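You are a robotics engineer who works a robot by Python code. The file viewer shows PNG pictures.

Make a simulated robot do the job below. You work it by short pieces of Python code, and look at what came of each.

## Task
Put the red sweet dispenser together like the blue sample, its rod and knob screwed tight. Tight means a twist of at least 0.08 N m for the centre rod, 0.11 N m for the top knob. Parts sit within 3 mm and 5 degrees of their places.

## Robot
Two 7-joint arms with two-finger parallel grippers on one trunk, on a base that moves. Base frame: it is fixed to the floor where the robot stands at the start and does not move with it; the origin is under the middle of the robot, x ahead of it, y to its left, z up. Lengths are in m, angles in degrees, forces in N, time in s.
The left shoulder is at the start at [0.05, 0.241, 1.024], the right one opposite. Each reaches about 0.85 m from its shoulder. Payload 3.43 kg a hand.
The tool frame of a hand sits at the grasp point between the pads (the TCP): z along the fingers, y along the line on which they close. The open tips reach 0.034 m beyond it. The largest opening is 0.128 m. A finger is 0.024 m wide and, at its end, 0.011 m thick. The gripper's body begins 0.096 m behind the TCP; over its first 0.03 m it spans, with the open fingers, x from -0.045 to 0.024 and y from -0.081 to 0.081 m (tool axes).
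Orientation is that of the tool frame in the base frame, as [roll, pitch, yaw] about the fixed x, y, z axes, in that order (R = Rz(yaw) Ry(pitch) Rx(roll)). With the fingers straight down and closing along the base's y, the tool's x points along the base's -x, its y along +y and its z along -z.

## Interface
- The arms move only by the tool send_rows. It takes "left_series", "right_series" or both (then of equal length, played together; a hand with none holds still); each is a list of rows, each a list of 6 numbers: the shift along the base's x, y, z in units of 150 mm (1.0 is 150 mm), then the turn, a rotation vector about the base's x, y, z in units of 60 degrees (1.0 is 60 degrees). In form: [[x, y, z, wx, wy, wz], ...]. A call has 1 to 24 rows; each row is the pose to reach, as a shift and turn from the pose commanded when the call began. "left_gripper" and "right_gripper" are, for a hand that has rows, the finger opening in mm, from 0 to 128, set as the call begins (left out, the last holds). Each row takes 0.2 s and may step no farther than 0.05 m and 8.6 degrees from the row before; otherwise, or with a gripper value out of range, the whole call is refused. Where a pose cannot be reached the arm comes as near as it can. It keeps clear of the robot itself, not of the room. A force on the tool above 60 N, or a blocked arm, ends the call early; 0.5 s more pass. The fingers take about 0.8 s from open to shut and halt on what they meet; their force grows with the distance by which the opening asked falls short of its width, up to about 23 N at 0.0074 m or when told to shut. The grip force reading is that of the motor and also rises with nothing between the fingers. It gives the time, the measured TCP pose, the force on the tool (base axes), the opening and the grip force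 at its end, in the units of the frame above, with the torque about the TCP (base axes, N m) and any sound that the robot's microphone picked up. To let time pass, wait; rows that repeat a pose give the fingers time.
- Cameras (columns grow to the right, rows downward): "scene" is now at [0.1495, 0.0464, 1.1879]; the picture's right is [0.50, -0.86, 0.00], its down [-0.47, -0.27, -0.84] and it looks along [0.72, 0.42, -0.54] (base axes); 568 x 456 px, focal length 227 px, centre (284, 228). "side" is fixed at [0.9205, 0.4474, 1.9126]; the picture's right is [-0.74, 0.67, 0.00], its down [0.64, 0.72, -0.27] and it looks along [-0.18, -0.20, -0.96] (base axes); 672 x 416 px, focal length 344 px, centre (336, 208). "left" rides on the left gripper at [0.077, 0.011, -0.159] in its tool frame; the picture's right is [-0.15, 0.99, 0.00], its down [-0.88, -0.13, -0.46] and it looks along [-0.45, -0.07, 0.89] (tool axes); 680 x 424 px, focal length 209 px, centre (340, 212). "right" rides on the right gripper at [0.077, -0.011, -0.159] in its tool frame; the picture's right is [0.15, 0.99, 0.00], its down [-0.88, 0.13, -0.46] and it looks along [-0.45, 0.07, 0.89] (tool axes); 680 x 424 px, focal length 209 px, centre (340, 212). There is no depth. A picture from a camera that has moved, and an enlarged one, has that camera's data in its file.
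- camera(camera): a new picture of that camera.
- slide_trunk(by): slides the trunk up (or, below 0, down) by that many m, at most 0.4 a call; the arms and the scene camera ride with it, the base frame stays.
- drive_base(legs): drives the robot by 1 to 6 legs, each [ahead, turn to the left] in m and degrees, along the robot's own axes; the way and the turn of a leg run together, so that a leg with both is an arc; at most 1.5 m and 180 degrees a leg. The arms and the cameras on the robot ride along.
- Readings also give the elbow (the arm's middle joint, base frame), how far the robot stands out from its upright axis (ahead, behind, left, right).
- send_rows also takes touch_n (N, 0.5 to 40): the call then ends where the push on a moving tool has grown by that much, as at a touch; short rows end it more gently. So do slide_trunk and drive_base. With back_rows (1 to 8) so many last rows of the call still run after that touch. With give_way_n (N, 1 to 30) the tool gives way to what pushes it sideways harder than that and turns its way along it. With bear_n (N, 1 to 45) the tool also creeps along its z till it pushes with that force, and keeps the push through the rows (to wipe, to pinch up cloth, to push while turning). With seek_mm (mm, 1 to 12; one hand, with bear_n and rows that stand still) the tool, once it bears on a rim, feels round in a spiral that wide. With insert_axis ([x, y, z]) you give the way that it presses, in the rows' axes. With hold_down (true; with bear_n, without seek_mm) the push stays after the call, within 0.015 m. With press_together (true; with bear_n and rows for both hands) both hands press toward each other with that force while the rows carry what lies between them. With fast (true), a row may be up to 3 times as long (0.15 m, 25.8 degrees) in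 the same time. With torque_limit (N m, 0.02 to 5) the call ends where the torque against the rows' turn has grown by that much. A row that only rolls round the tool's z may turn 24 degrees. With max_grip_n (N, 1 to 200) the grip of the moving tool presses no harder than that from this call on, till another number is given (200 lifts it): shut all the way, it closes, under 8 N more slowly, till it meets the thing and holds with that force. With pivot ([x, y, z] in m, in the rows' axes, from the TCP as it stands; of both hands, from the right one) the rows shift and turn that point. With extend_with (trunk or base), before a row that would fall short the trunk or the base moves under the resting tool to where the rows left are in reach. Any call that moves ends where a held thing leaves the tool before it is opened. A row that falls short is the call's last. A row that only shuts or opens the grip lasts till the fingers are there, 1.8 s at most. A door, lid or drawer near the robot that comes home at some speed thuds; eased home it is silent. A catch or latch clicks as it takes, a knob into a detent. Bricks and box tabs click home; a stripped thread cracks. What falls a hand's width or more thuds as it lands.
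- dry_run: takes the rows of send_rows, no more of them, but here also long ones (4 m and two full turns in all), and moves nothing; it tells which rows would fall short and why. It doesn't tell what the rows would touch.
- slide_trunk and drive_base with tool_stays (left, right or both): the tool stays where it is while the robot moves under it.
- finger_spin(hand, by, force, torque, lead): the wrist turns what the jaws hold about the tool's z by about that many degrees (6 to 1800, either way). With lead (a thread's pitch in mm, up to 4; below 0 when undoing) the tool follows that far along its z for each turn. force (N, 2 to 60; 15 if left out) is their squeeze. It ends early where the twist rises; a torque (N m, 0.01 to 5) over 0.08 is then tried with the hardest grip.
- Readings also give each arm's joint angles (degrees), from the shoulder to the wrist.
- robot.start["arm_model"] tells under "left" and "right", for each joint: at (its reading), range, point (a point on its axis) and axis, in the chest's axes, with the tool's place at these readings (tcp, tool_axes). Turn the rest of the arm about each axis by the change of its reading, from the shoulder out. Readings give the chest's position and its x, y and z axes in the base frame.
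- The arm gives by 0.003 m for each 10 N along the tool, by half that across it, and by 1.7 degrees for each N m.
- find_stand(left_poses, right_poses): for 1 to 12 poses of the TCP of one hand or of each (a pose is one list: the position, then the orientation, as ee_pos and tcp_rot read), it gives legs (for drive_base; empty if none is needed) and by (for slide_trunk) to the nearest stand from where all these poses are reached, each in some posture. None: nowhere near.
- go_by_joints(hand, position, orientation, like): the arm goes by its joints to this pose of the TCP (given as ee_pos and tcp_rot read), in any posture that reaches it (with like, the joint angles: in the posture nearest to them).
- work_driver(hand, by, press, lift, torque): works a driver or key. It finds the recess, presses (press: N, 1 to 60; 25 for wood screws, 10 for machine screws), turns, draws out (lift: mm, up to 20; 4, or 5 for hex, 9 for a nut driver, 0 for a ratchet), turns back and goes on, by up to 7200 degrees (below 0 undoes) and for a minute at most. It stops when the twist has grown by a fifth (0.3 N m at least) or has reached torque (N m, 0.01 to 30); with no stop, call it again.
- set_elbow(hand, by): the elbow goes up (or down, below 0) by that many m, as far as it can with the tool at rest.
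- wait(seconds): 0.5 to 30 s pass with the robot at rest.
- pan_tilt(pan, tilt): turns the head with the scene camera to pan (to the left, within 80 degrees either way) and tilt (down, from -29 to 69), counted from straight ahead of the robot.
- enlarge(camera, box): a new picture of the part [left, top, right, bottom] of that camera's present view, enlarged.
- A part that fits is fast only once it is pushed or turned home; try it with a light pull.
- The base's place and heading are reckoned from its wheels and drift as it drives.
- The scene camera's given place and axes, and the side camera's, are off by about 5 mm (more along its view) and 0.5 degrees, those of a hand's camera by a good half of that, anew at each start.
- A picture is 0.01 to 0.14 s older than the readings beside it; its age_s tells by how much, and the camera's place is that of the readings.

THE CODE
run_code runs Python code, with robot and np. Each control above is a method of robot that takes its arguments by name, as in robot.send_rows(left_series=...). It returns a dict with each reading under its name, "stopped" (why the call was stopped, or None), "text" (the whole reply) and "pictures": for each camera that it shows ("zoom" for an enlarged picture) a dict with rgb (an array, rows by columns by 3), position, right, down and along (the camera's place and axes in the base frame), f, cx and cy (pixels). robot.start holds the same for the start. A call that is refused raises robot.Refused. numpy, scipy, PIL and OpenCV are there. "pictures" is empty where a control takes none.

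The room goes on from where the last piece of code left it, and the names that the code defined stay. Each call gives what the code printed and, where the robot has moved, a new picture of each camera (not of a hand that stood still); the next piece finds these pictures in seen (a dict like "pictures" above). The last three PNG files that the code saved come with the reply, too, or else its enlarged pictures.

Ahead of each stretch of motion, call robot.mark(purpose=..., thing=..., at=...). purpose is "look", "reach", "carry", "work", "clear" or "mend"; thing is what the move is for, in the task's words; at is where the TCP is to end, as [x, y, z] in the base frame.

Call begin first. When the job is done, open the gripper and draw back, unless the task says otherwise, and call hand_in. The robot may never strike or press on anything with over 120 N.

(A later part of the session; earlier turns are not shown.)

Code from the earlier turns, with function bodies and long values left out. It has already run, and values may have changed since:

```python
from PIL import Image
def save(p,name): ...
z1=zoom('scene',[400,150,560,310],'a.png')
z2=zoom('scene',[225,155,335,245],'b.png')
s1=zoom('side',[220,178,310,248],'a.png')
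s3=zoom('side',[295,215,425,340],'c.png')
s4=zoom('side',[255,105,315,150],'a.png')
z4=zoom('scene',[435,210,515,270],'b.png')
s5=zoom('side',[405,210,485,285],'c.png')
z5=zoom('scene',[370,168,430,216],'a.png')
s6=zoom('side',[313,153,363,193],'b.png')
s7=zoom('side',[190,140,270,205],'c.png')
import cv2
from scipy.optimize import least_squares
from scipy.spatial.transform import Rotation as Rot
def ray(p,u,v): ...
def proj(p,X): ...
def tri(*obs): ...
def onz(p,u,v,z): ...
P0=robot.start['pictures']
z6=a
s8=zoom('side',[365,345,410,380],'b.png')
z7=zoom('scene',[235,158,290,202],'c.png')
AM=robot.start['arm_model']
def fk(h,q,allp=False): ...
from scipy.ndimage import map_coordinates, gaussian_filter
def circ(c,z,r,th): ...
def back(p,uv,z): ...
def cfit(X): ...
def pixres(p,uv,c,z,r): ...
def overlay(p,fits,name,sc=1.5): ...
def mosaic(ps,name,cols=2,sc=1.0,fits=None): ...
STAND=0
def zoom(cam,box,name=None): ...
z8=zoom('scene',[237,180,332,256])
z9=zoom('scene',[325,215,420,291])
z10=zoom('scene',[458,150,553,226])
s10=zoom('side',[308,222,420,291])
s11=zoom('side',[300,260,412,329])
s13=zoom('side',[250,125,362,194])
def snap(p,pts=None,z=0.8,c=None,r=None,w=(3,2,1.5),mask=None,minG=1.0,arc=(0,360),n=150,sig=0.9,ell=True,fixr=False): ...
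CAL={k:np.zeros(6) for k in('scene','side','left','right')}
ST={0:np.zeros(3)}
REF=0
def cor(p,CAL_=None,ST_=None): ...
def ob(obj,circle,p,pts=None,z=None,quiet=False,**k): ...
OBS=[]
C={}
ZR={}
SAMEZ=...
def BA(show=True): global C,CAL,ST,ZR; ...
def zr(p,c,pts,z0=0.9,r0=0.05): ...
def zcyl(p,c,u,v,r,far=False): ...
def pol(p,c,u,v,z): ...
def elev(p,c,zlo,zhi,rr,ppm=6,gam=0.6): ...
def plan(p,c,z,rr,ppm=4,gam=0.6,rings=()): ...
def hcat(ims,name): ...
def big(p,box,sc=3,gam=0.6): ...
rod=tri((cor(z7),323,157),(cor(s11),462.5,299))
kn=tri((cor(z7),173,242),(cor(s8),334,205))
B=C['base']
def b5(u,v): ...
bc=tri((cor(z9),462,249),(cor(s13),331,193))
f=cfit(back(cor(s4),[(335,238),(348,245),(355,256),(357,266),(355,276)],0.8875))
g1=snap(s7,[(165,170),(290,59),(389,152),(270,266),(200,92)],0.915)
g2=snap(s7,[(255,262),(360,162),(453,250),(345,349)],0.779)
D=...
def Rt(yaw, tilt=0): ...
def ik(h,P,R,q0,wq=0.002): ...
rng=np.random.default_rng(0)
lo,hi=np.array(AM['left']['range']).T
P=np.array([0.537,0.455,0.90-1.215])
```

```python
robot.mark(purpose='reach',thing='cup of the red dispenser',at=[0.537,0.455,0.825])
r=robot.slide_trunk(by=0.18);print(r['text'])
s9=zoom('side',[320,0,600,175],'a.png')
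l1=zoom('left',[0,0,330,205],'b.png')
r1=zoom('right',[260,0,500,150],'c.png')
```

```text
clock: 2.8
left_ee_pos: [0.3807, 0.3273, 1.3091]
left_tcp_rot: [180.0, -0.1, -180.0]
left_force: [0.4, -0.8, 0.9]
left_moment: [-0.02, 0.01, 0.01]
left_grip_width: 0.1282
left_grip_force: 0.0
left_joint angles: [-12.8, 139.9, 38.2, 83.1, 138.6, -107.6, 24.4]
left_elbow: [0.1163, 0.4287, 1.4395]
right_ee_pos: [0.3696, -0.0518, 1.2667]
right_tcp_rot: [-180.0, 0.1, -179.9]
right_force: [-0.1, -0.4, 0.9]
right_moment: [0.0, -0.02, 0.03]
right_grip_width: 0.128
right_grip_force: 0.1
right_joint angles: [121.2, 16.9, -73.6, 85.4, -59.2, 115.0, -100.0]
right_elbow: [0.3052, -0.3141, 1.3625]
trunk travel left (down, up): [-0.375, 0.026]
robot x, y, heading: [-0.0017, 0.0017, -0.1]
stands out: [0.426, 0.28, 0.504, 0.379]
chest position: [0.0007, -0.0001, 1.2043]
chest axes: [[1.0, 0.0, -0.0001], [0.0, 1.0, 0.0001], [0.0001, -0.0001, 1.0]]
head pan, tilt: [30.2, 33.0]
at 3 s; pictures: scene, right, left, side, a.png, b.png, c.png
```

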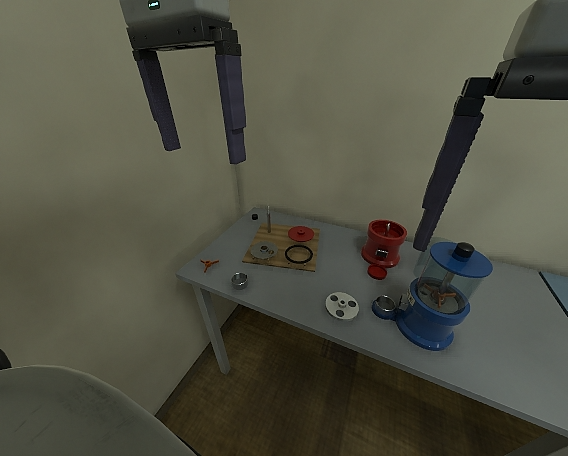

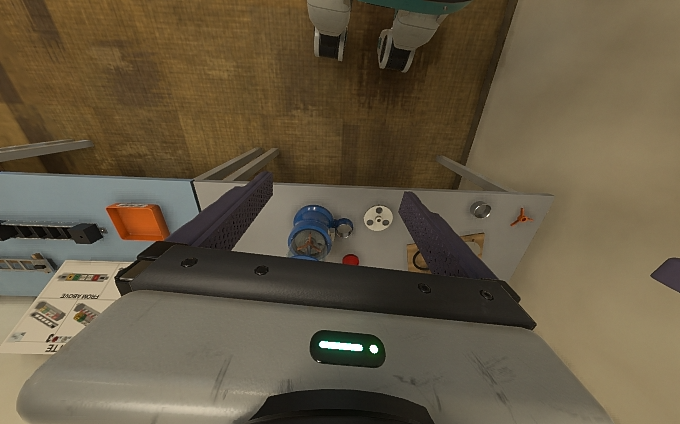

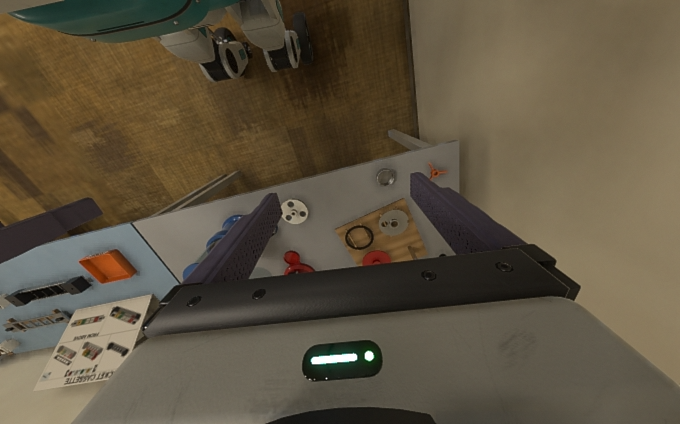

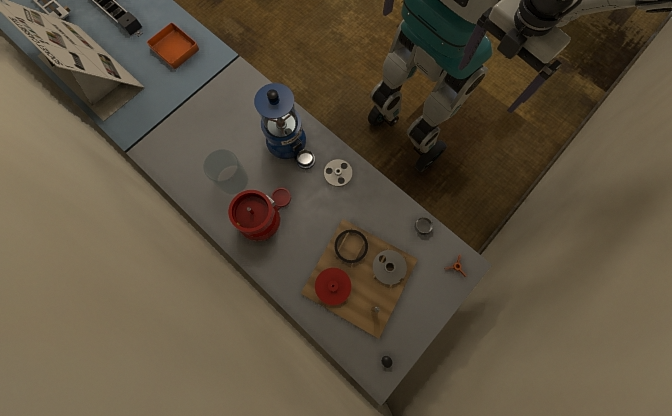

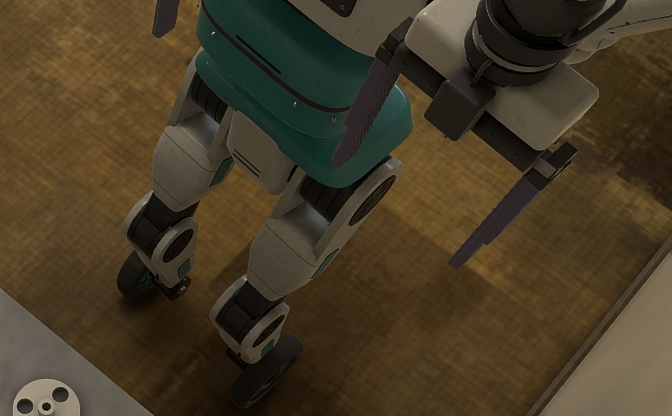

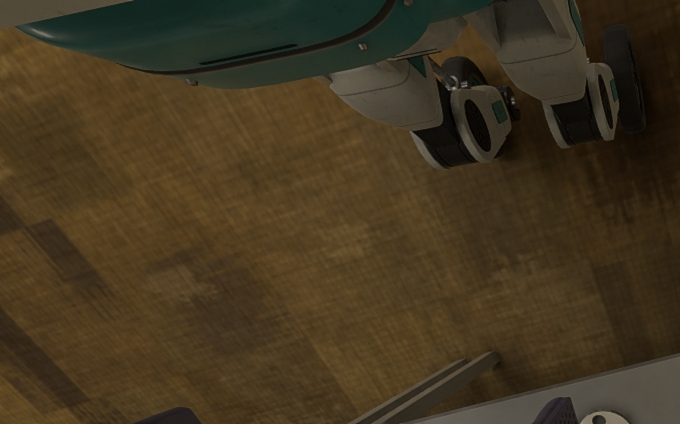

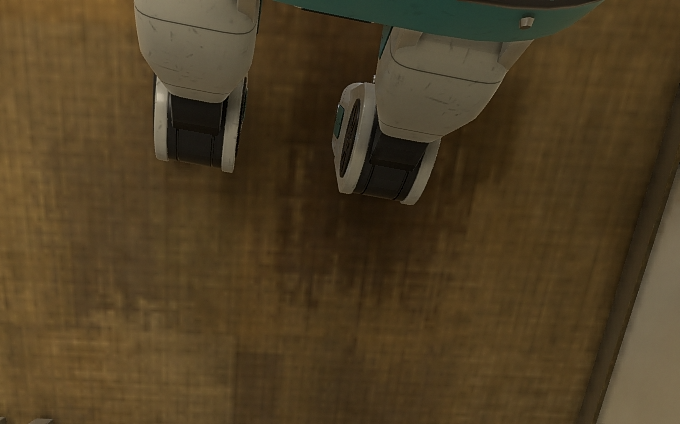

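```python
print('thigh seam',tri((cor(r1),391,60),(cor(l1),503,60),(cor(s9),250,247)),tri((cor(r1),498,82),(cor(l1),568,58),(cor(s9),300,272)))
print('thigh low',tri((cor(r1),410,139),(cor(l1),560,103),(cor(s9),262,290)))
print('knee',tri((cor(r1),385,200),(cor(l1),583,143),(cor(s9),228,315)))
def full(cam):
    p=robot.camera(camera=cam)['pictures'][cam];p['cam']=cam;p['stand']=STAND;return p
def zoomat(cam,X,rad=0.07,pf=None,maxz=6):
    pf=pf or full(cam);q=cor(pf);H,W=pf['rgb'].shape[:2]
    u=proj(q,circ(X[:2],X[2],rad,np.linspace(0,6.28,24)));lo=u.min(0);hi=u.max(0);m=(lo+hi)/2
    k=min(1,max((hi[0]-lo[0])/W,(hi[1]-lo[1])/H,1/maxz));w,h=W*k/2,H*k/2
    m=np.clip(m,[w,h],[W-w,H-h]);return zoom(cam,[m[0]-w,m[1]-h,m[0]+w,m[1]+h])
def coarse(p,c,zrs,rng=0.004,step=0.0004):
    im=gaussian_filter(p['rgb'].astype(float),(1.2,1.2,0));gy,gx=np.gradient(im,axis=(0,1));q=cor(p);th=np.linspace(0,2*np.pi,72,endpoint=False)
    best=(-1,None);g=np.arange(-rng,rng+1e-9,step);H,W=im.shape[:2]
    X=np.vstack([circ(c,z,r,th) for z,r in zrs]);X2=np.vstack([circ(c,z,r,th+1e-3) for z,r in zrs]);t=proj(q,X2)-proj(q,X);t/=np.linalg.norm(t,axis=1)[:,None]
    for dx in g:
        for dy in g:
            u=proj(q,X+[dx,dy,0]);i=np.clip(u[:,1].astype(int),0,H-1);j=np.clip(u[:,0].astype(int),0,W-1)
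            s=np.sqrt(np.linalg.norm(gx[i,j]*t[:,1:2]-gy[i,j]*t[:,0:1],axis=1)).sum()
            if s>best[0]:best=(s,np.array(c)+[dx,dy])
    return best[1]
USE=dict(base=['rimo','rimi'],wheel=['top','bore'],plate=['top','bore'],lid=['top','bore'],ring=['out','in'],cup=['rimi'],star=['bore'],holder=['rimi'],blue=['lid'])
def auto(cam,obj,circles=None,pf=None,rng=0.003,mask=None,p=None,w=(2.5,1.5)):
    circles=circles or USE[obj];zrs=[ZR[obj,k] for k in circles];c=C[obj]
    p=p or zoomat(cam,np.r_[c,zrs[0][0]],max(z[1] for z in zrs)+0.012,pf)
    c2=coarse(p,c,zrs,rng,max(0.0003,rng/12));q=cor(p);a=np.degrees(np.arctan2(*(c-q['position'][:2])[::-1]))
    for k,(z,r) in zip(circles,zrs):
        arc=(0,360)
        if (obj,k) in(('ring','out'),('plate','top')):arc=(a-95,a+95)
        if (obj,k)==('ring','in'):arc=(a+90,a+270)
        try:
            f=ob(obj,k,p,None,z,c=c2,r=r,w=w,arc=arc,mask=mask,ell=False,quiet=True)
            print(len(OBS)-1,obj,k,cam,'d',((f['c']-c)*1e3).round(1),'dr',round((f['r']-r)*1e3,1),'n',f['n'],'rms',round(f['rms'],2))
            if f['n']<70 or abs(f['r']-r)>0.0008: OBS.pop();print('  dropped')
        except Exception as e:print(obj,k,'fail',e)
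    return p
pf=full('scene');ps=[auto('scene',o,pf=pf) for o in('base','wheel','plate','lid','cup','star','holder','blue')]
pf=full('left');pl=[auto('left',o,pf=pf) for o in('wheel','plate','ring','cup','star','holder')]
pf=full('right');pr=[auto('right',o,pf=pf) for o in('wheel','star')]
BA()
mosaic(pl,'a.png',cols=3,sc=0.7);mosaic(ps,'b.png',cols=4,sc=0.7)
```

```text
thigh seam (array([0.0479, 0.0703, 0.5839]), [0.0148, 0.0142, 0.0196]) (array([0.0669, 0.1795, 0.642 ]), [0.0111, 0.0061, 0.0096])
thigh low (array([0.0949, 0.1315, 0.5463]), [0.0009, 0.0079, 0.0081])
knee (array([0.1488, 0.1286, 0.4901]), [0.0006, 0.0068, 0.0074])
42 base rimo scene d [-1.2 -0.2] dr -0.1 n 150 rms 0.21
43 base rimi scene d [-1.2 -0.2] dr -0.1 n 150 rms 0.19
44 wheel top scene d [-0.5 -0.3] dr -0.1 n 150 rms 0.2
45 wheel bore scene d [-0.6 -0.3] dr 0.0 n 150 rms 0.2
46 plate top scene d [-0.3 -0.6] dr -0.2 n 139 rms 0.24
47 plate bore scene d [-0.8 -1. ] dr 0.0 n 150 rms 0.21
48 lid top scene d [-0.9 -0.7] dr -0.1 n 144 rms 0.24
49 lid bore scene d [-0.9 -0.7] dr 0.0 n 150 rms 0.23
50 cup rimi scene d [-0.5 -0.8] dr 0.0 n 150 rms 0.32
51 star bore scene d [-0.4 -1. ] dr -0.0 n 150 rms 0.18
52 holder rimi scene d [-0.8 -0.3] dr -0.1 n 149 rms 0.23
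53 blue lid scene d [-1.   0.1] dr -0.1 n 134 rms 0.25
54 wheel top left d [ 0.2 -1.2] dr 0.1 n 140 rms 0.24
55 wheel bore left d [ 0.2 -1.2] dr -0.1 n 150 rms 0.22
56 plate top left d [ 0.5 -1.5] dr -0.1 n 142 rms 0.22
57 plate bore left d [ 0.2 -1.5] dr -0.0 n 150 rms 0.22
58 ring out left d [ 0.3 -1.3] dr -0.0 n 150 rms 0.22
59 ring in left d [ 0.1 -1.3] dr -0.2 n 141 rms 0.26
60 cup rimi left d [ 0.1 -1.6] dr -0.0 n 131 rms 0.32
61 star bore left d [ 0.3 -1.8] dr -0.0 n 150 rms 0.19
62 holder rimi left d [ 0.6 -1.5] dr 0.0 n 150 rms 0.23
63 wheel top right d [-0.9 -0.9] dr -0.1 n 150 rms 0.19
64 wheel bore right d [-0.9 -0.9] dr -0.0 n 150 rms 0.21
65 star bore right d [ 0.3 -1.6] dr 0.0 n 150 rms 0.19
scene [-1.9 -0.7 -6.9] [-0.44 -0.48  0.19] sd [1.6 1.8 2. ]
side [0.1 1.5 1. ] [-0.27  0.05 -0.16] sd [2.4 2.6 2.2]
left [-3.5  1.7  1.6] [0.32 0.25 0.25] sd [1.5 1.5 2.3]
right [ 3.2 -0.5  1.3] [0.01 0.24 0.08] sd [1.5 1.6 2.3]
base [0.9319 0.0725] [1.8 1.9] {'rimi': (0.9081, 0.0558), 'rimo': (0.9081, 0.0659)}
blue [ 0.6751 -0.0953] [1.8 1.6] {'lid': (1.0358, 0.0579)}
cup [0.5352 0.4557] [1.8 1.5] {'rimi': (0.8083, 0.0256)}
holder [0.8254 0.0618] [1.9 1.8] {'rimi': (0.7931, 0.0283)}
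lid [0.89   0.4022] [1.9 1.9] {'bore': (0.8124, 0.0042), 'hub': (0.8124, 0.016), 'top': (0.8004, 0.058)}
plate [0.7148 0.4785] [1.9 1.7] {'bore': (0.8081, 0.0135), 'hub': (0.8081, 0.0179), 'top': (0.7995, 0.0548)}
ring [0.7612 0.3463] [1.8 1.7] {'in': (0.8013, 0.0459), 'out': (0.8013, 0.0548)}
star [0.5486 0.6227] [2.  1.6] {'bore': (0.7956, 0.0067), 'hub': (0.7956, 0.0116)}
wheel [0.6198 0.1241] [1.8 1.6] {'bore': (0.8042, 0.0067), 'hub': (0.8042, 0.0125), 'top': (0.7911, 0.0495)}
bad []
at 3 s; pictures: a.png, b.png
```

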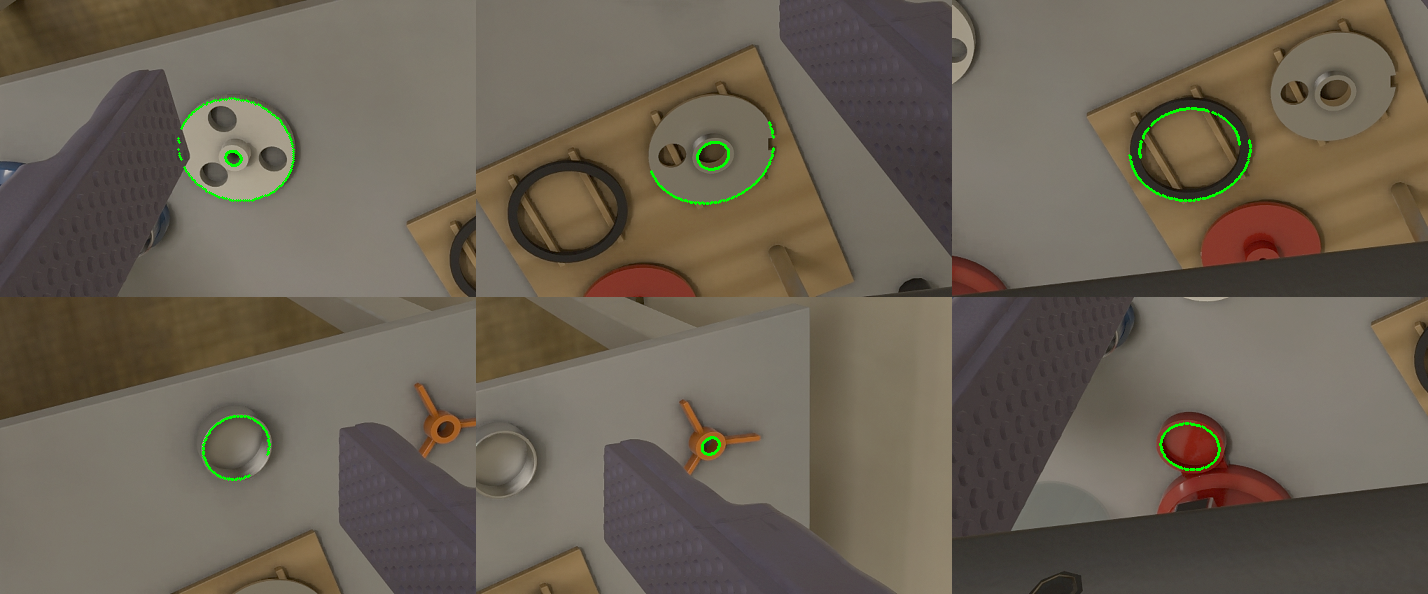

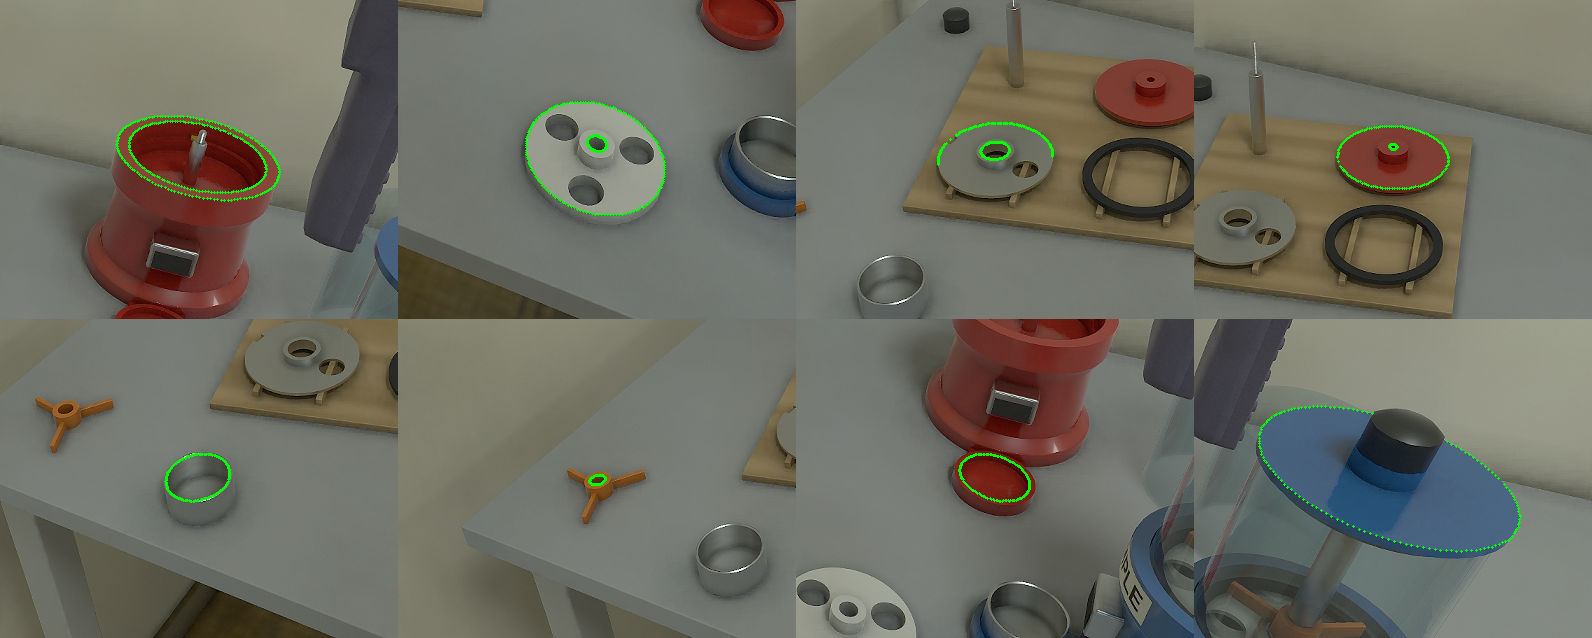

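```python
for rr,pp in((robot.start,P0),(r,seen)):
    for h in('left','right'):
        R=Rot.from_euler('xyz',rr[h+'_tcp_rot'],degrees=True).as_matrix();p=pp[h]
        print(h,p['position'],p['right'],p['down'],p['along'],(R.T@(p['position']-np.array(rr[h+'_ee_pos']))).round(4),(R.T@p['along']).round(4),fk(h,rr[h+'_joint angles'])[0].round(4))
    p=pp['scene'];print('scene',p['position'],p['right'],p['down'],p['along'])
print(r['left_ee_pos'],r['left_tcp_rot'],r['left_joint angles'])
```

```text
left [0.3038 0.3394 1.288 ] [ 0.1453  0.9894 -0.    ] [ 0.8805 -0.1294  0.4561] [ 0.4512 -0.0662 -0.89  ] [ 0.077   0.013  -0.1577] [-0.4528 -0.0662  0.8892] [0.3813 0.3275 0.1052]
right [ 0.2937 -0.0637  1.2463] [-1.462e-01  9.893e-01 -1.000e-04] [0.8803 0.1301 0.4561] [ 0.4512  0.0666 -0.8899] [ 0.0756 -0.0115 -0.1594] [-0.4498  0.0658  0.8907] [ 0.369  -0.0524  0.0624]
scene [0.1495 0.0464 1.1879] [ 0.5032 -0.8642  0.    ] [-0.4704 -0.2739 -0.8389] [ 0.7249  0.4221 -0.5443]
left [0.3039 0.3386 1.4675] [ 1.446e-01  9.895e-01 -4.000e-04] [ 0.8807 -0.1285  0.456 ] [ 0.4511 -0.0664 -0.89  ] [ 0.0771  0.0113 -0.1583] [-0.4527 -0.0664  0.8892] [0.3815 0.3275 0.1046]
right [ 0.2943 -0.0641  1.4245] [-1.440e-01  9.896e-01  7.000e-04] [0.8813 0.1279 0.4549] [ 0.45    0.0661 -0.8905] [ 0.075  -0.0122 -0.1579] [-0.4486  0.0653  0.8913] [ 0.3689 -0.0522  0.0619]
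scene [0.1497 0.0463 1.3679] [ 5.032e-01 -8.642e-01 -1.000e-04] [-0.4705 -0.2739 -0.8388] [ 0.7249  0.4221 -0.5444]
[0.3807, 0.3273, 1.3091] [180.0, -0.1, -180.0] [-12.8, 139.9, 38.2, 83.1, 138.6, -107.6, 24.4]
at 3 s; pictures: none, as the robot has not moved
```

```python
q0=np.array(r['left_joint angles'])
P=np.array([0.535,0.4557,0.92-1.2043])
for seed in([100,55,-102,64,90,-85,25],[115,50,-125,64,110,-75,25],[80,55,-80,64,80,-90,25]):
    q,e=ik('left',P,Rt(10).as_matrix(),np.array(seed,float));print(q.round(1),e)
    for t in np.linspace(0,1,7):
        p,R,pts=fk('left',q0+(q-q0)*t,True);print('  ',(p+[0,0,1.204]).round(3),R[:,2].round(2),(pts[3]+[0,0,1.204]).round(2))
```

```text
[  91.6   55.9 -102.4   66.3   95.3  -80.2   19.9] 1.6957703731626968e-05
   [0.381 0.328 1.309] [-0. -0. -1.] [0.12 0.43 1.44]
   [0.365 0.476 1.283] [ 0.16 -0.11 -0.98] [0.05 0.49 1.39]
   [0.347 0.57  1.191] [ 0.22 -0.23 -0.95] [0.03 0.53 1.32]
   [0.362 0.587 1.071] [ 0.2  -0.34 -0.92] [0.04 0.55 1.24]
   [0.41  0.544 0.97 ] [ 0.11 -0.38 -0.92] [0.1  0.55 1.19]
   [0.47  0.486 0.917] [ 0.   -0.28 -0.96] [0.17 0.53 1.17]
   [0.535 0.456 0.92 ] [-0. -0. -1.] [0.24 0.49 1.2 ]
[ 105.5   52.1 -127.9   66.3  109.8  -71.1   17.8] 1.639750765915104e-05
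   [0.381 0.328 1.309] [-0. -0. -1.] [0.12 0.43 1.44]
   [0.362 0.48  1.276] [ 0.17 -0.16 -0.97] [0.05 0.49 1.39]
   [0.348 0.565 1.169] [ 0.25 -0.33 -0.91] [0.02 0.53 1.31]
   [0.374 0.56  1.04 ] [ 0.22 -0.46 -0.86] [0.05 0.55 1.23]
   [0.426 0.498 0.943] [ 0.1  -0.5  -0.86] [0.11 0.54 1.18]
   [0.479 0.444 0.899] [-0.01 -0.35 -0.94] [0.19 0.52 1.19]
   [0.535 0.456 0.92 ] [-0. -0. -1.] [0.25 0.48 1.25]
[ 77.9  56.  -79.   66.3  83.4 -88.1  19.8] 1.2474106337425813e-05
   [0.381 0.328 1.309] [-0. -0. -1.] [0.12 0.43 1.44]
   [0.368 0.471 1.287] [ 0.15 -0.08 -0.99] [0.06 0.49 1.39]
   [0.35  0.569 1.205] [ 0.2  -0.17 -0.96] [0.03 0.53 1.32]
   [0.359 0.599 1.092] [ 0.18 -0.26 -0.95] [0.05 0.55 1.24]
   [0.401 0.571 0.991] [ 0.1  -0.3  -0.95] [0.09 0.55 1.18]
   [0.464 0.512 0.929] [ 0.01 -0.22 -0.98] [0.16 0.53 1.16]
   [0.535 0.456 0.92 ] [-0. -0. -1.] [0.24 0.49 1.17]
at 3 s; pictures: none, as the robot has not moved
```

```python
r=robot.go_by_joints(hand='left',position=[0.535,0.4557,0.90],orientation=[180,0,-170],like=[92,56,-105,64,95,-78,20]);print(r['text'])
CMD={'left':[np.array([0.535,0.4557,0.90]),Rt(10)]}
pf=full('left');pl=[auto('left','cup',pf=pf)]
f1=zoom('left',[205,170,320,240]);f2=zoom('left',[385,160,500,230])
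mosaic(pl+[f1,f2],'a.png')
```

```text
clock: 7.3
left_ee_pos: [0.5334, 0.456, 0.9002]
left_tcp_rot: [179.9, 0.1, -170.3]
left_force: [-0.4, 0.2, 0.1]
left_moment: [0.02, 0.06, 0.01]
left_grip_width: 0.1282
left_grip_force: 0.1
left_joint angles: [87.2, 55.7, -99.0, 65.7, 93.1, -79.0, 19.6]
left_elbow: [0.2386, 0.4826, 1.1899]
right_ee_pos: [0.3687, -0.053, 1.2663]
right_tcp_rot: [-180.0, 0.1, -179.9]
right_force: [-0.5, 0.3, 0.0]
right_moment: [0.01, 0.01, 0.0]
right_grip_width: 0.128
right_grip_force: 0.0
right_joint angles: [121.2, 16.8, -73.6, 85.4, -59.2, 115.1, -100.0]
right_elbow: [0.3057, -0.3102, 1.3636]
trunk travel left (down, up): [-0.375, 0.026]
robot x, y, heading: [-0.0017, 0.0017, -0.1]
stands out: [0.582, 0.28, 0.548, 0.379]
chest position: [0.0005, -0.0001, 1.2046]
chest axes: [[1.0, 0.0, 0.0001], [0.0, 1.0, 0.0001], [-0.0001, -0.0001, 1.0]]
head pan, tilt: [30.2, 33.0]
66 cup rimi left d [-1.1 -0.8] dr -0.2 n 149 rms 0.24
at 7 s; pictures: scene, left, side, a.png
```

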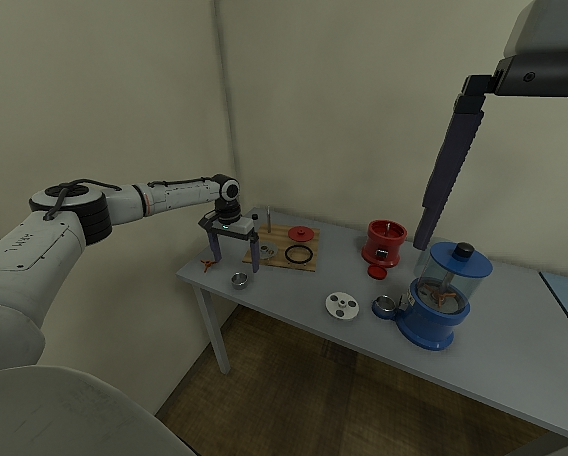

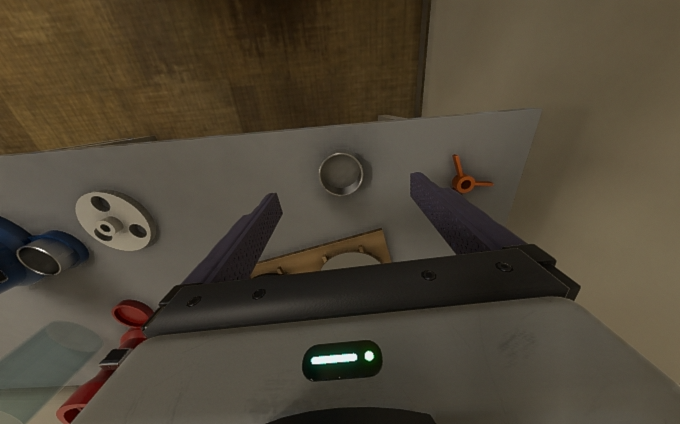

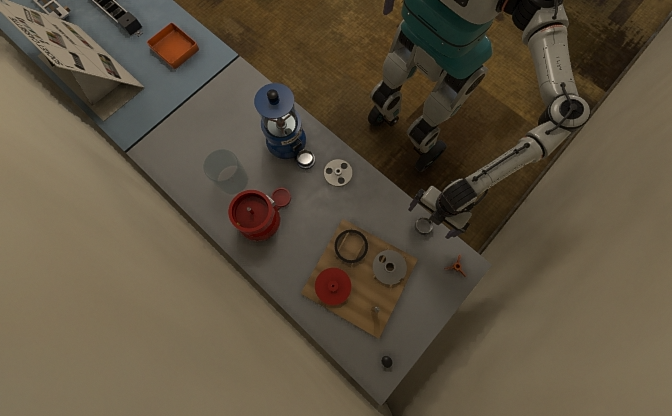

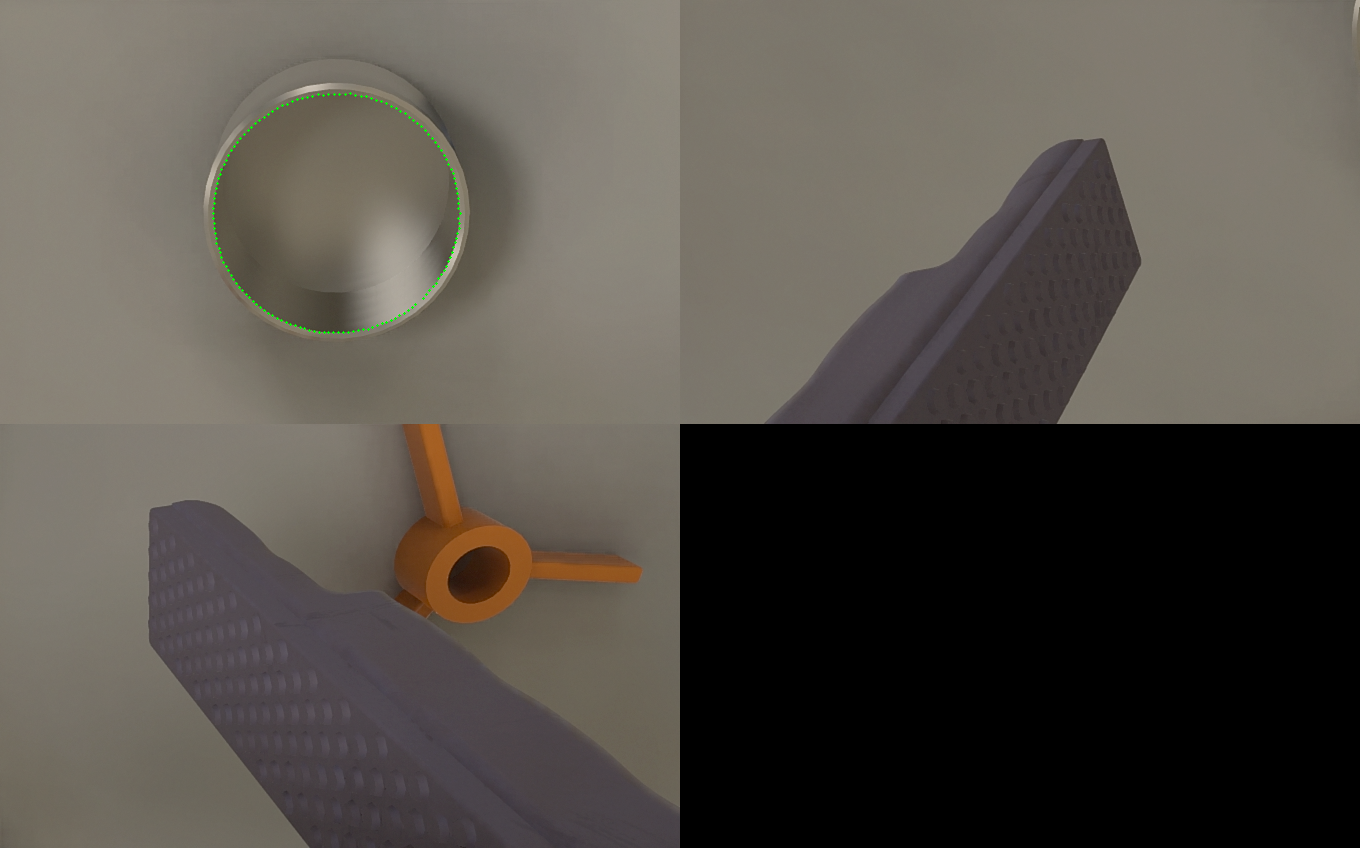

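```python
def snapline(p,a,b,w=3,n=25,sig=1.0):
    im=gaussian_filter(p['rgb'].astype(float),(sig,sig,0));a=np.array(a,float);b=np.array(b,float);t=(b-a)/np.linalg.norm(b-a);nn=np.array([t[1],-t[0]]);s=np.arange(-w-.5,w+.51,.25);out=[]
    for k in np.linspace(0,1,n):
        u=a+(b-a)*k;q=u+s[:,None]*nn-.5
        pr=np.stack([map_coordinates(im[...,c],[q[:,1],q[:,0]],order=1) for c in range(3)],1);g=np.linalg.norm(pr[4:]-pr[:-4],axis=1);out.append(s[g.argmax()+2])
    k=np.linspace(0,1,n);out=np.array(out);x=least_squares(lambda x:x[0]+x[1]*k-out,[np.median(out),0],loss='cauchy',f_scale=.4).x
    return a+x[0]*nn,b+(x[0]+x[1])*nn,np.median(abs(x[0]+x[1]*k-out))
FL=[(f1,-1,'tip',snapline(f1,(426,148),(458,252))),(f1,-1,'far',snapline(f1,(455,275),(382,415))),(f1,-1,'near',snapline(f1,(412,153),(210,415))),
    (f2,1,'tip',snapline(f2,(149,95),(149,210))),(f2,1,'far',snapline(f2,(158,230),(302,415))),(f2,1,'near',snapline(f2,(165,100),(520,415),w=4))]
for l in FL:print(l[1:3],l[3])
NOMs=[]
def addnom(rr,p):
    R=Rot.from_euler('xyz',rr['left_tcp_rot'],degrees=True).as_matrix();NOMs.append((R.T@(p['position']-np.array(rr['left_ee_pos'])),R.T@np.array([p['right'],p['down'],p['along']]).T))
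NP=np.array([0.0767,0.0113,-0.1587]);NR=Rot.from_matrix(np.array([[-0.1452,0.9894,0],[-0.8807,-0.1292,-0.4558],[-0.451,-0.0662,0.8901]]).T).as_matrix()
def toolcam(p,CAL_=None):
    c=(CAL_ or CAL)['left'];R=NR@Rot.from_rotvec(c[3:]).as_matrix()
    return dict(position=NP+NR@c[:3],right=R[:,0],down=R[:,1],along=R[:,2],f=p['f'],cx=p['cx'],cy=p['cy'])
def showf():
    for p,s,k,(a,b,_) in FL:
        o=[]
        for u in(a,b):
            O,d=ray(toolcam(p),*u);o.append(((O+d*(s*0.0641-O[1])/d[1])*1e3).round(1))
        print(s,k,*o)
showf()
pl=[auto('left','wheel',pf=pf),auto('left','star',['bore','hub'],p=f2),auto('left','holder',pf=pf,rng=0.006,mask=lambda u,v:u<400)]
mosaic(pl,'a.png')
```

```text
(-1, 'tip') (array([427.21431189, 147.62636557]), array([458.91822212, 251.71747012]), np.float64(0.1930471774989999))
(-1, 'far') (array([455.21325762, 275.11119862]), array([381.70184387, 414.84453288]), np.float64(0.10599954408763496))
(-1, 'near') (array([411.53308146, 152.64000937]), array([213.49449857, 417.69423172]), np.float64(0.42221151241959687))
(1, 'tip') (array([149.00434904,  95.        ]), array([148.95404433, 210.        ]), np.float64(0.02289934494515442))
(1, 'far') (array([157.75400544, 230.19147685]), array([302.34085208, 414.73468811]), np.float64(0.062213192111841065))
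(1, 'near') (array([163.47162899, 101.72244987]), array([519.67380977, 415.36761121]), np.float64(1.928353241068597))
-1 tip [  7.5 -64.1  34.5] [-12.2 -64.1  34.5]
-1 far [-14.2 -64.1  29.6] [-14.  -64.1 -12.9]
-1 near [  9.6 -64.1  27.2] [ 10.3 -64.1 -48.8]
1 tip [ 9.7 64.1 27.9] [-9.7 64.1 27.8]
1 far [-11.3  64.1  23.2] [-11.7  64.1 -32.2]
1 near [10.8 64.1 20.9] [ 12.7  64.1 -71.6]
67 wheel top left d [-1.7  1. ] dr -0.4 n 148 rms 0.44
68 wheel bore left d [-1.7  1. ] dr -0.0 n 150 rms 0.26
69 star bore left d [-1.4 -1.1] dr 0.1 n 150 rms 0.21
70 star hub left d [-1.4 -1.1] dr -0.0 n 150 rms 0.24
71 holder rimi left d [-3.6  2.2] dr -0.4 n 101 rms 0.28
at 7 s; pictures: a.png
```

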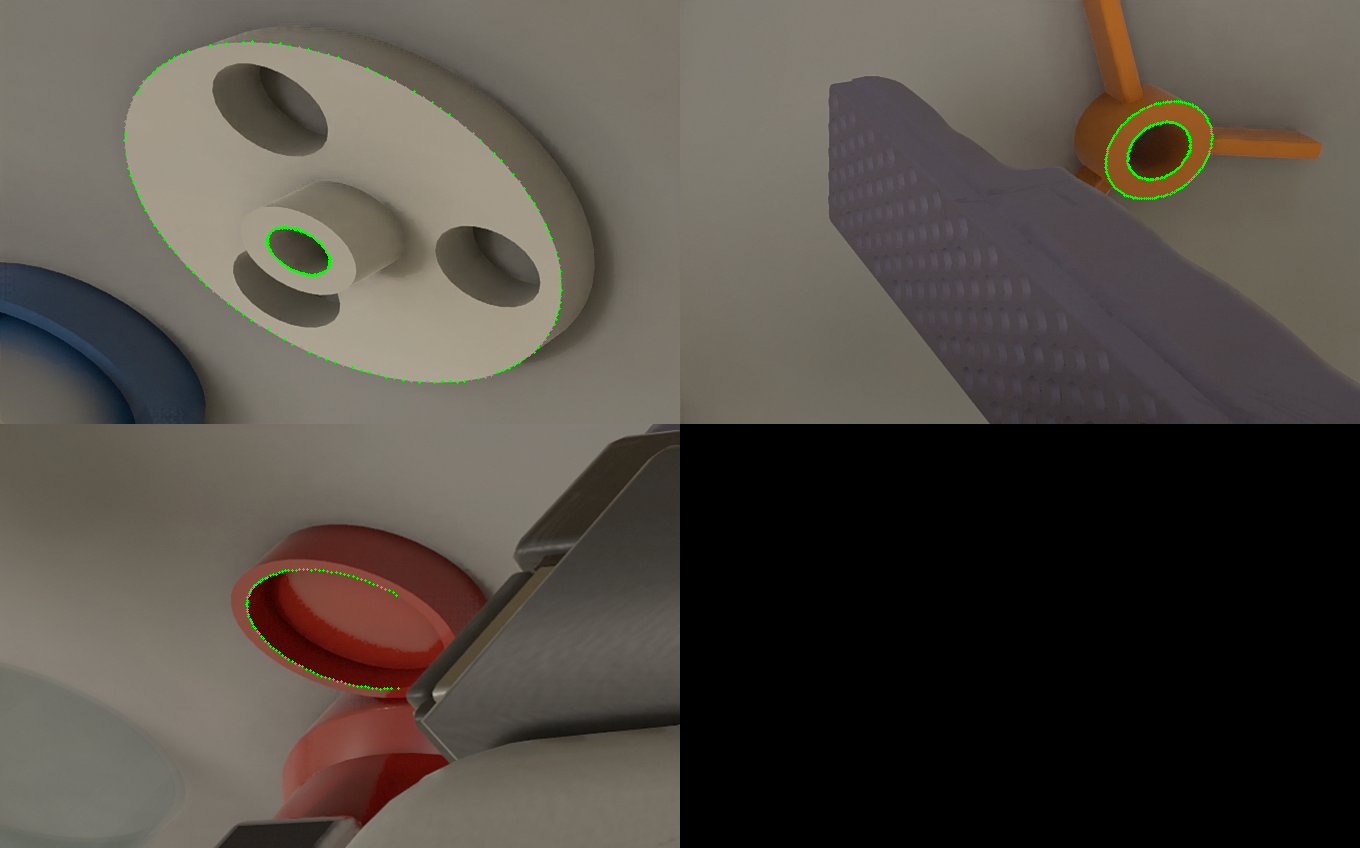

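```python
import time
SH={}
def shot(p):return (p['cam'],)+tuple(np.round(p['position'],4))
def cor(p,CAL_=None,ST_=None,SH_=None):
    c=(CAL_ or CAL)[p['cam']]
    if p['cam']!='side':c=c+(SH_ or SH).get(shot(p),0)
    R=np.array([p['right'],p['down'],p['along']]).T
    pos=np.array(p['position'])+R@c[:3];R=R@cv2.Rodrigues(np.array(c[3:],float))[0]
    if p['cam']!='side':
        s=(ST_ or ST).get(p['stand'],np.zeros(3));cs,sn=np.cos(s[2]),np.sin(s[2]);Rz=np.array([[cs,-sn,0],[sn,cs,0],[0,0,1]]);pos=Rz@pos+[s[0],s[1],0];R=Rz@R
    return dict(position=pos,right=R[:,0],down=R[:,1],along=R[:,2],f=p['f'],cx=p['cx'],cy=p['cy'])
FSETS=[(0.0641,FL[:5])]
def fingres(a,*_):
    R=[]
    for hw,L in FSETS:
        Q={}
        for p,s,k,(u,v,_) in L:
            q=toolcam(p,a);o=[]
            for w in(u,v):
                O,d=ray(q,*w);o.append(O+d*(s*hw-O[1])/d[1])
            Q[s,k]=np.array(o)
        zt=[Q[s,'tip'][:,2].mean() for s in(-1,1)];xf=[Q[s,'far'][0,0] for s in(-1,1)]
        R+=[(zt[0]-zt[1])/0.001,(np.mean(zt)-0.033)/0.002,(xf[0]-xf[1])/0.0003,(Q[-1,'far'][0,0]+Q[-1,'near'][0,0])/0.0005]
    return np.array(R)
EXTRA=[fingres]
def BA(show=True,it=4):
    objs=sorted({o['obj'] for o in OBS});cs=sorted({(o['obj'],o['circle']) for o in OBS})
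    for o in OBS:
        C.setdefault(o['obj'],o['c'].copy());ZR.setdefault((o['obj'],o['circle']),np.array([o['z'],o['r']]))
        if o['p']['cam']!='side':SH.setdefault(shot(o['p']),np.zeros(6))
    blocks=[(CAL,k) for k in CAL]+[(ST,k) for k in ST if k!=REF]+[(SH,k) for k in SH]+[(C,k) for k in objs]+[(ZR,k) for k in cs]
    idx={};n=0
    for D,k in blocks:D[k]=np.array(D[k],float);idx[id(D),k]=n;n+=len(D[k])
    terms=[]
    for o in OBS:
        u=o['uv'][np.linspace(0,len(o['uv'])-1,min(30,len(o['uv']))).astype(int)];p=o['p'];key=(o['obj'],o['circle'])
        dep=[(CAL,p['cam']),(C,o['obj']),(ZR,key)]
        if p['cam']!='side':
            dep.append((SH,shot(p)))
            if p['stand']!=REF:dep.append((ST,p['stand']))
        terms.append((lambda p=p,u=u,key=key:0.6*pixres(cor(p),u,C[key[0]],*ZR[key]),dep,True))
    for c in CAL:terms.append((lambda c=c:CAL[c]/((1 if c in('scene','side') else .6)*np.array([.004,.004,.007,.008,.008,.008])),[(CAL,c)],False))
    for s in ST:
        if s!=REF:terms.append((lambda s=s:ST[s]/.03,[(ST,s)],False))
    for s in SH:terms.append((lambda s=s:SH[s]/(np.array([5e-4]*3+[1e-3]*3) if s[0]!='scene' else np.array([3e-4]*3+[4e-4]*3)),[(SH,s)],False))
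    for k,v in SAMEZ.items():
        if k in cs and v in cs:terms.append((lambda k=k,v=v:np.array([(ZR[k][0]-ZR[v][0])/1e-4]),[(ZR,k),(ZR,v)],False))
    terms.append((lambda:fingres(CAL),[(CAL,'left')],False))
    for _ in range(it):
        H=np.eye(n)*1e2;g=np.zeros(n)
        for f,dep,rob in terms:
            e=f();J=[];I=[]
            for D,k in dep:
                for j in range(len(D[k])):
                    D[k][j]+=1e-6;J.append((f()-e)/1e-6);D[k][j]-=1e-6;I.append(idx[id(D),k]+j)
            J=np.array(J);w=1/np.sqrt(1+(e/(0.6 if _>0 else 5))**2) if rob else np.ones(len(e))
            H[np.ix_(I,I)]+=(J*w)@J.T;g[I]+=(J*w)@e
        dx=-np.linalg.solve(H,g)
        for D,k in blocks:i=idx[id(D),k];D[k]+=dx[i:i+len(D[k])]
    sd=np.sqrt(np.diag(np.linalg.inv(H)));S=lambda D,k:(sd[idx[id(D),k]:][:min(3,len(D[k]))]*1e3).round(1)
    if show:
        for c in CAL:
            if show is True or c=='left':print(c,(CAL[c][:3]*1e3).round(1),np.degrees(CAL[c][3:]).round(2),'sd',S(CAL,c))
        for s in ST:
            if s!=REF:print('stand',s,(ST[s][:2]*1e3).round(1),np.degrees(ST[s][2]).round(2))
        for o in objs:
            if show is True or o in show:print(o,C[o].round(4),S(C,o),{k[1]:tuple(float(t) for t in ZR[k].round(4)) for k in cs if k[0]==o})
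        E=[float(np.sqrt((t[0]()**2).mean())/0.6) for t in terms[:len(OBS)]]
        print('bad',[(i,o['obj'],o['circle'],o['p']['cam'],round(e,1)) for i,(o,e) in enumerate(zip(OBS,E)) if e>0.7])
t=time.time();BA();print(time.time()-t);showf()
print({k:(v[:3]*1e3).round(1).tolist()+np.degrees(v[3:]).round(2).tolist() for k,v in SH.items()})
def toolpose(p):
    q=cor(p);t=toolcam(p);Rc=np.array([q['right'],q['down'],q['along']]).T;Rn=np.array([t['right'],t['down'],t['along']]).T
    R=Rc@Rn.T;return q['position']-R@t['position'],Rot.from_matrix(R)
def showtool(p):
    P,R=toolpose(p);print('tool',P.round(4),'minus cmd',((P-CMD['left'][0])*1e3).round(1),np.degrees((R*CMD['left'][1].inv()).as_rotvec()).round(2));return P,R
showtool(f1)
```

```text
scene [ 0.3  1.  -8.4] [-0.48 -0.54  0.09] sd [1.1 1.4 1. ]
side [0.7 1.7 2.4] [-0.15 -0.02 -0.24] sd [1.9 2.1 1.8]
left [-4.   0.4  1.7] [0.29 0.05 0.13] sd [0.3 0.7 1.3]
right [ 1.7 -1.5 -0.1] [ 0.05  0.13 -0.04] sd [1.1 1.6 1.7]
base [0.931  0.0706] [1.1 1. ] {'rimi': (0.9074, 0.0558), 'rimo': (0.9074, 0.0659)}
blue [ 0.6745 -0.0976] [1.1 0.8] {'lid': (1.0353, 0.0579)}
cup [0.5337 0.4532] [0.6 0.4] {'rimi': (0.8071, 0.0255)}
holder [0.8244 0.0595] [1.  0.8] {'rimi': (0.7925, 0.0283)}
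lid [0.8885 0.4001] [0.9 0.8] {'bore': (0.8113, 0.0042), 'hub': (0.8113, 0.016), 'top': (0.7994, 0.058)}
plate [0.7132 0.4761] [0.7 0.6] {'bore': (0.8069, 0.0135), 'hub': (0.8069, 0.0179), 'top': (0.7983, 0.0548)}
ring [0.7598 0.344 ] [0.8 0.7] {'in': (0.8003, 0.0459), 'out': (0.8003, 0.0547)}
star [0.5467 0.62  ] [0.7 0.6] {'bore': (0.7943, 0.0067), 'hub': (0.7942, 0.0115)}
wheel [0.6187 0.1214] [0.8 0.6] {'bore': (0.8036, 0.0067), 'hub': (0.8036, 0.0125), 'top': (0.7905, 0.0495)}
bad []
0.4402472972869873
-1 tip [  9.7 -64.1  32.1] [ -9.7 -64.1  32. ]
-1 far [-11.8 -64.1  27.2] [-11.8 -64.1 -14.3]
-1 near [ 11.7 -64.1  24.9] [ 12.1 -64.1 -49.5]
1 tip [ 9.6 64.1 32.4] [-10.1  64.1  32.2]
1 far [-11.7  64.1  27.5] [-11.8  64.1 -29.4]
1 near [10.8 64.1 25.1] [ 13.1  64.1 -69.7]
{('scene', np.float64(0.1495), np.float64(0.0464), np.float64(1.1879)): [0.0, -0.0, 0.0, -0.0, 0.0, -0.0], ('right', np.float64(0.2937), np.float64(-0.0637), np.float64(1.2463)): [0.0, -0.1, 0.1, 0.02, -0.01, 0.04], ('left', np.float64(0.3038), np.float64(0.3394), np.float64(1.288)): [-0.1, -0.1, 0.0, 0.02, -0.02, -0.01], ('scene', np.float64(0.1497), np.float64(0.0463), np.float64(1.3679)): [-0.0, 0.0, -0.0, 0.0, -0.0, 0.0], ('left', np.float64(0.3039), np.float64(0.3386), np.float64(1.4675)): [0.2, -0.1, -0.0, 0.03, 0.03, 0.01], ('right', np.float64(0.2943), np.float64(-0.0641), np.float64(1.4245)): [0.0, 0.1, -0.1, -0.02, 0.01, -0.04], ('left', np.float64(0.4559), np.float64(0.4539), np.float64(1.0592)): [-0.2, 0.3, 0.0, -0.03, -0.0, -0.01]}
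tool [0.5337 0.4556 0.9006] minus cmd [-1.3 -0.1  0.6] [ 0.05 -0.01 -0.32]
at 7 s; pictures: none, as the robot has not moved
```

```python
def onplane(p,u,v,ax,val):
    o,d=ray(cor(p),u,v);return (o+d*(val-o[ax])/d[ax]).round(3)
print('wheel hub',onplane(s9,275,380,0,0),onplane(s9,275,380,2,0.1))
for y in(0.17,0.19,0.21):print('hip disc',onplane(s9,372,197,1,y),'thigh front outer',onplane(s9,330,228,1,y),onplane(s9,305,272,1,y),'knee disc',onplane(s9,268,333,1,y-0.02))
for x in(0.06,0.08,0.1):print('mid box',onplane(s9,245,162,0,x))
Sd=dict(P0['side'],cam='side',stand=0)
e1,e2=back(cor(Sd),[(491,264),(240,57)],0.78);print(e1,e2)
e=back(cor(s5),[(596,306),(235,3)],0.78);e_=back(cor(s6),[(540,2),(670,112)],0.78);print(e,e_)
rod=tri((cor(z7),323,157),(cor(s11),462.5,299));C['rod']=rod[0][:2];kn=tri((cor(z7),173,242),(cor(s8),334,205));C['knob']=kn[0][:2];print(rod,kn)
g2=snap(s7,[(255,262),(360,162),(453,250),(345,349)],0.78);C['glass']=g2['c'];print(C['glass'])
TA=np.radians(5.8);EU=np.array([np.cos(TA),np.sin(TA)]);EV=np.array([-np.sin(TA),np.cos(TA)]);E0=np.array([0.527,0])
def dry(stand,poses,hand='left'):
    x,y,h=stand;Rz=Rot.from_euler('z',-h,degrees=True);P0_,R0=CMD[hand];rows=[]
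    for c,z,yaw,tilt in poses:
        P=Rz.apply([c[0]-x,c[1]-y,z]);R=Rz*Rt(yaw,tilt)
        rows.append(list((P-P0_)/.15)+list(np.degrees((R*R0.inv()).as_rotvec())/60))
    try:return robot.dry_run(**{hand+'_series':rows})['text']
    except robot.Refused as e:return str(e)
for d,u,v in((30,-0.235,0.19),(40,-0.25,0.22),(50,-0.26,0.245)):
    c=E0+u*EU+v*EV;st=(c[0],c[1],5.8-d);B=C['base'];print(np.round(st,3))
    print(dry(st,[(C['holder'],0.83,6,0),(C['wheel'],0.83,-20,0),(B,0.99,-52,0),(B,0.925,-52,0),(C['plate'],0.835,40,0),(B,0.99,-43,0),(C['star'],0.82,20,0),(B,0.99,-33,0)]))
    print(dry(st,[(B,1.05,-20,0),(C['glass'],0.89,-42,22),(C['glass'],1.18,-42,22),(B,1.18,-42,22),(B,1.11,-20,0),(C['knob'],0.816,20,0),(B,1.11,-20,0)]))
```

```text
wheel hub [0.    0.233 0.155] [-0.029  0.226  0.1  ]
hip disc [-0.099  0.17   0.682] thigh front outer [0.021 0.17  0.709] [0.018 0.17  0.567] knee disc [-0.038  0.15   0.22 ]
hip disc [-0.026  0.19   0.77 ] thigh front outer [0.086 0.19  0.796] [0.083 0.19  0.663] knee disc [0.027 0.17  0.334]
hip disc [0.047 0.21  0.859] thigh front outer [0.151 0.21  0.882] [0.148 0.21  0.76 ] knee disc [0.091 0.19  0.447]
mid box [ 0.06  -0.004  0.743]
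mid box [0.08  0.007 0.77 ]
mid box [0.1   0.017 0.797]
[0.45526779 0.68913095 0.78      ] [ 0.58140351 -0.49587488  0.78      ]
[[0.45596933 0.69360531 0.78      ]
 [0.48216225 0.42295119 0.78      ]] [[0.51457706 0.10947348 0.78      ]
 [0.50904586 0.16898022 0.78      ]]
(array([0.8403, 0.537 , 0.8846]), [0.0002, 0.0002]) (array([0.9145, 0.6738, 0.798 ]), [0.0001, 0.0001])
[ 0.90950476 -0.1058032 ]
[  0.274   0.165 -24.2  ]
every row is in reach
left hand would fall short: row 3 (row 3: the arm is stretched; short by 0.037 m and 0.0 degrees; another posture of the arm reaches the last pose; with extend_with the robot looks for a place from which the rows are in reach)
[  0.256   0.194 -34.2  ]
every row is in reach
left hand would fall short: row 3 (row 3: the arm is stretched; short by 0.01 m and 0.0 degrees; another posture of the arm reaches the last pose; with extend_with the robot looks for a place from which the rows are in reach)
[  0.244   0.217 -44.2  ]
every row is in reach
every row is in reach
at 7 s; pictures: scene, side
```

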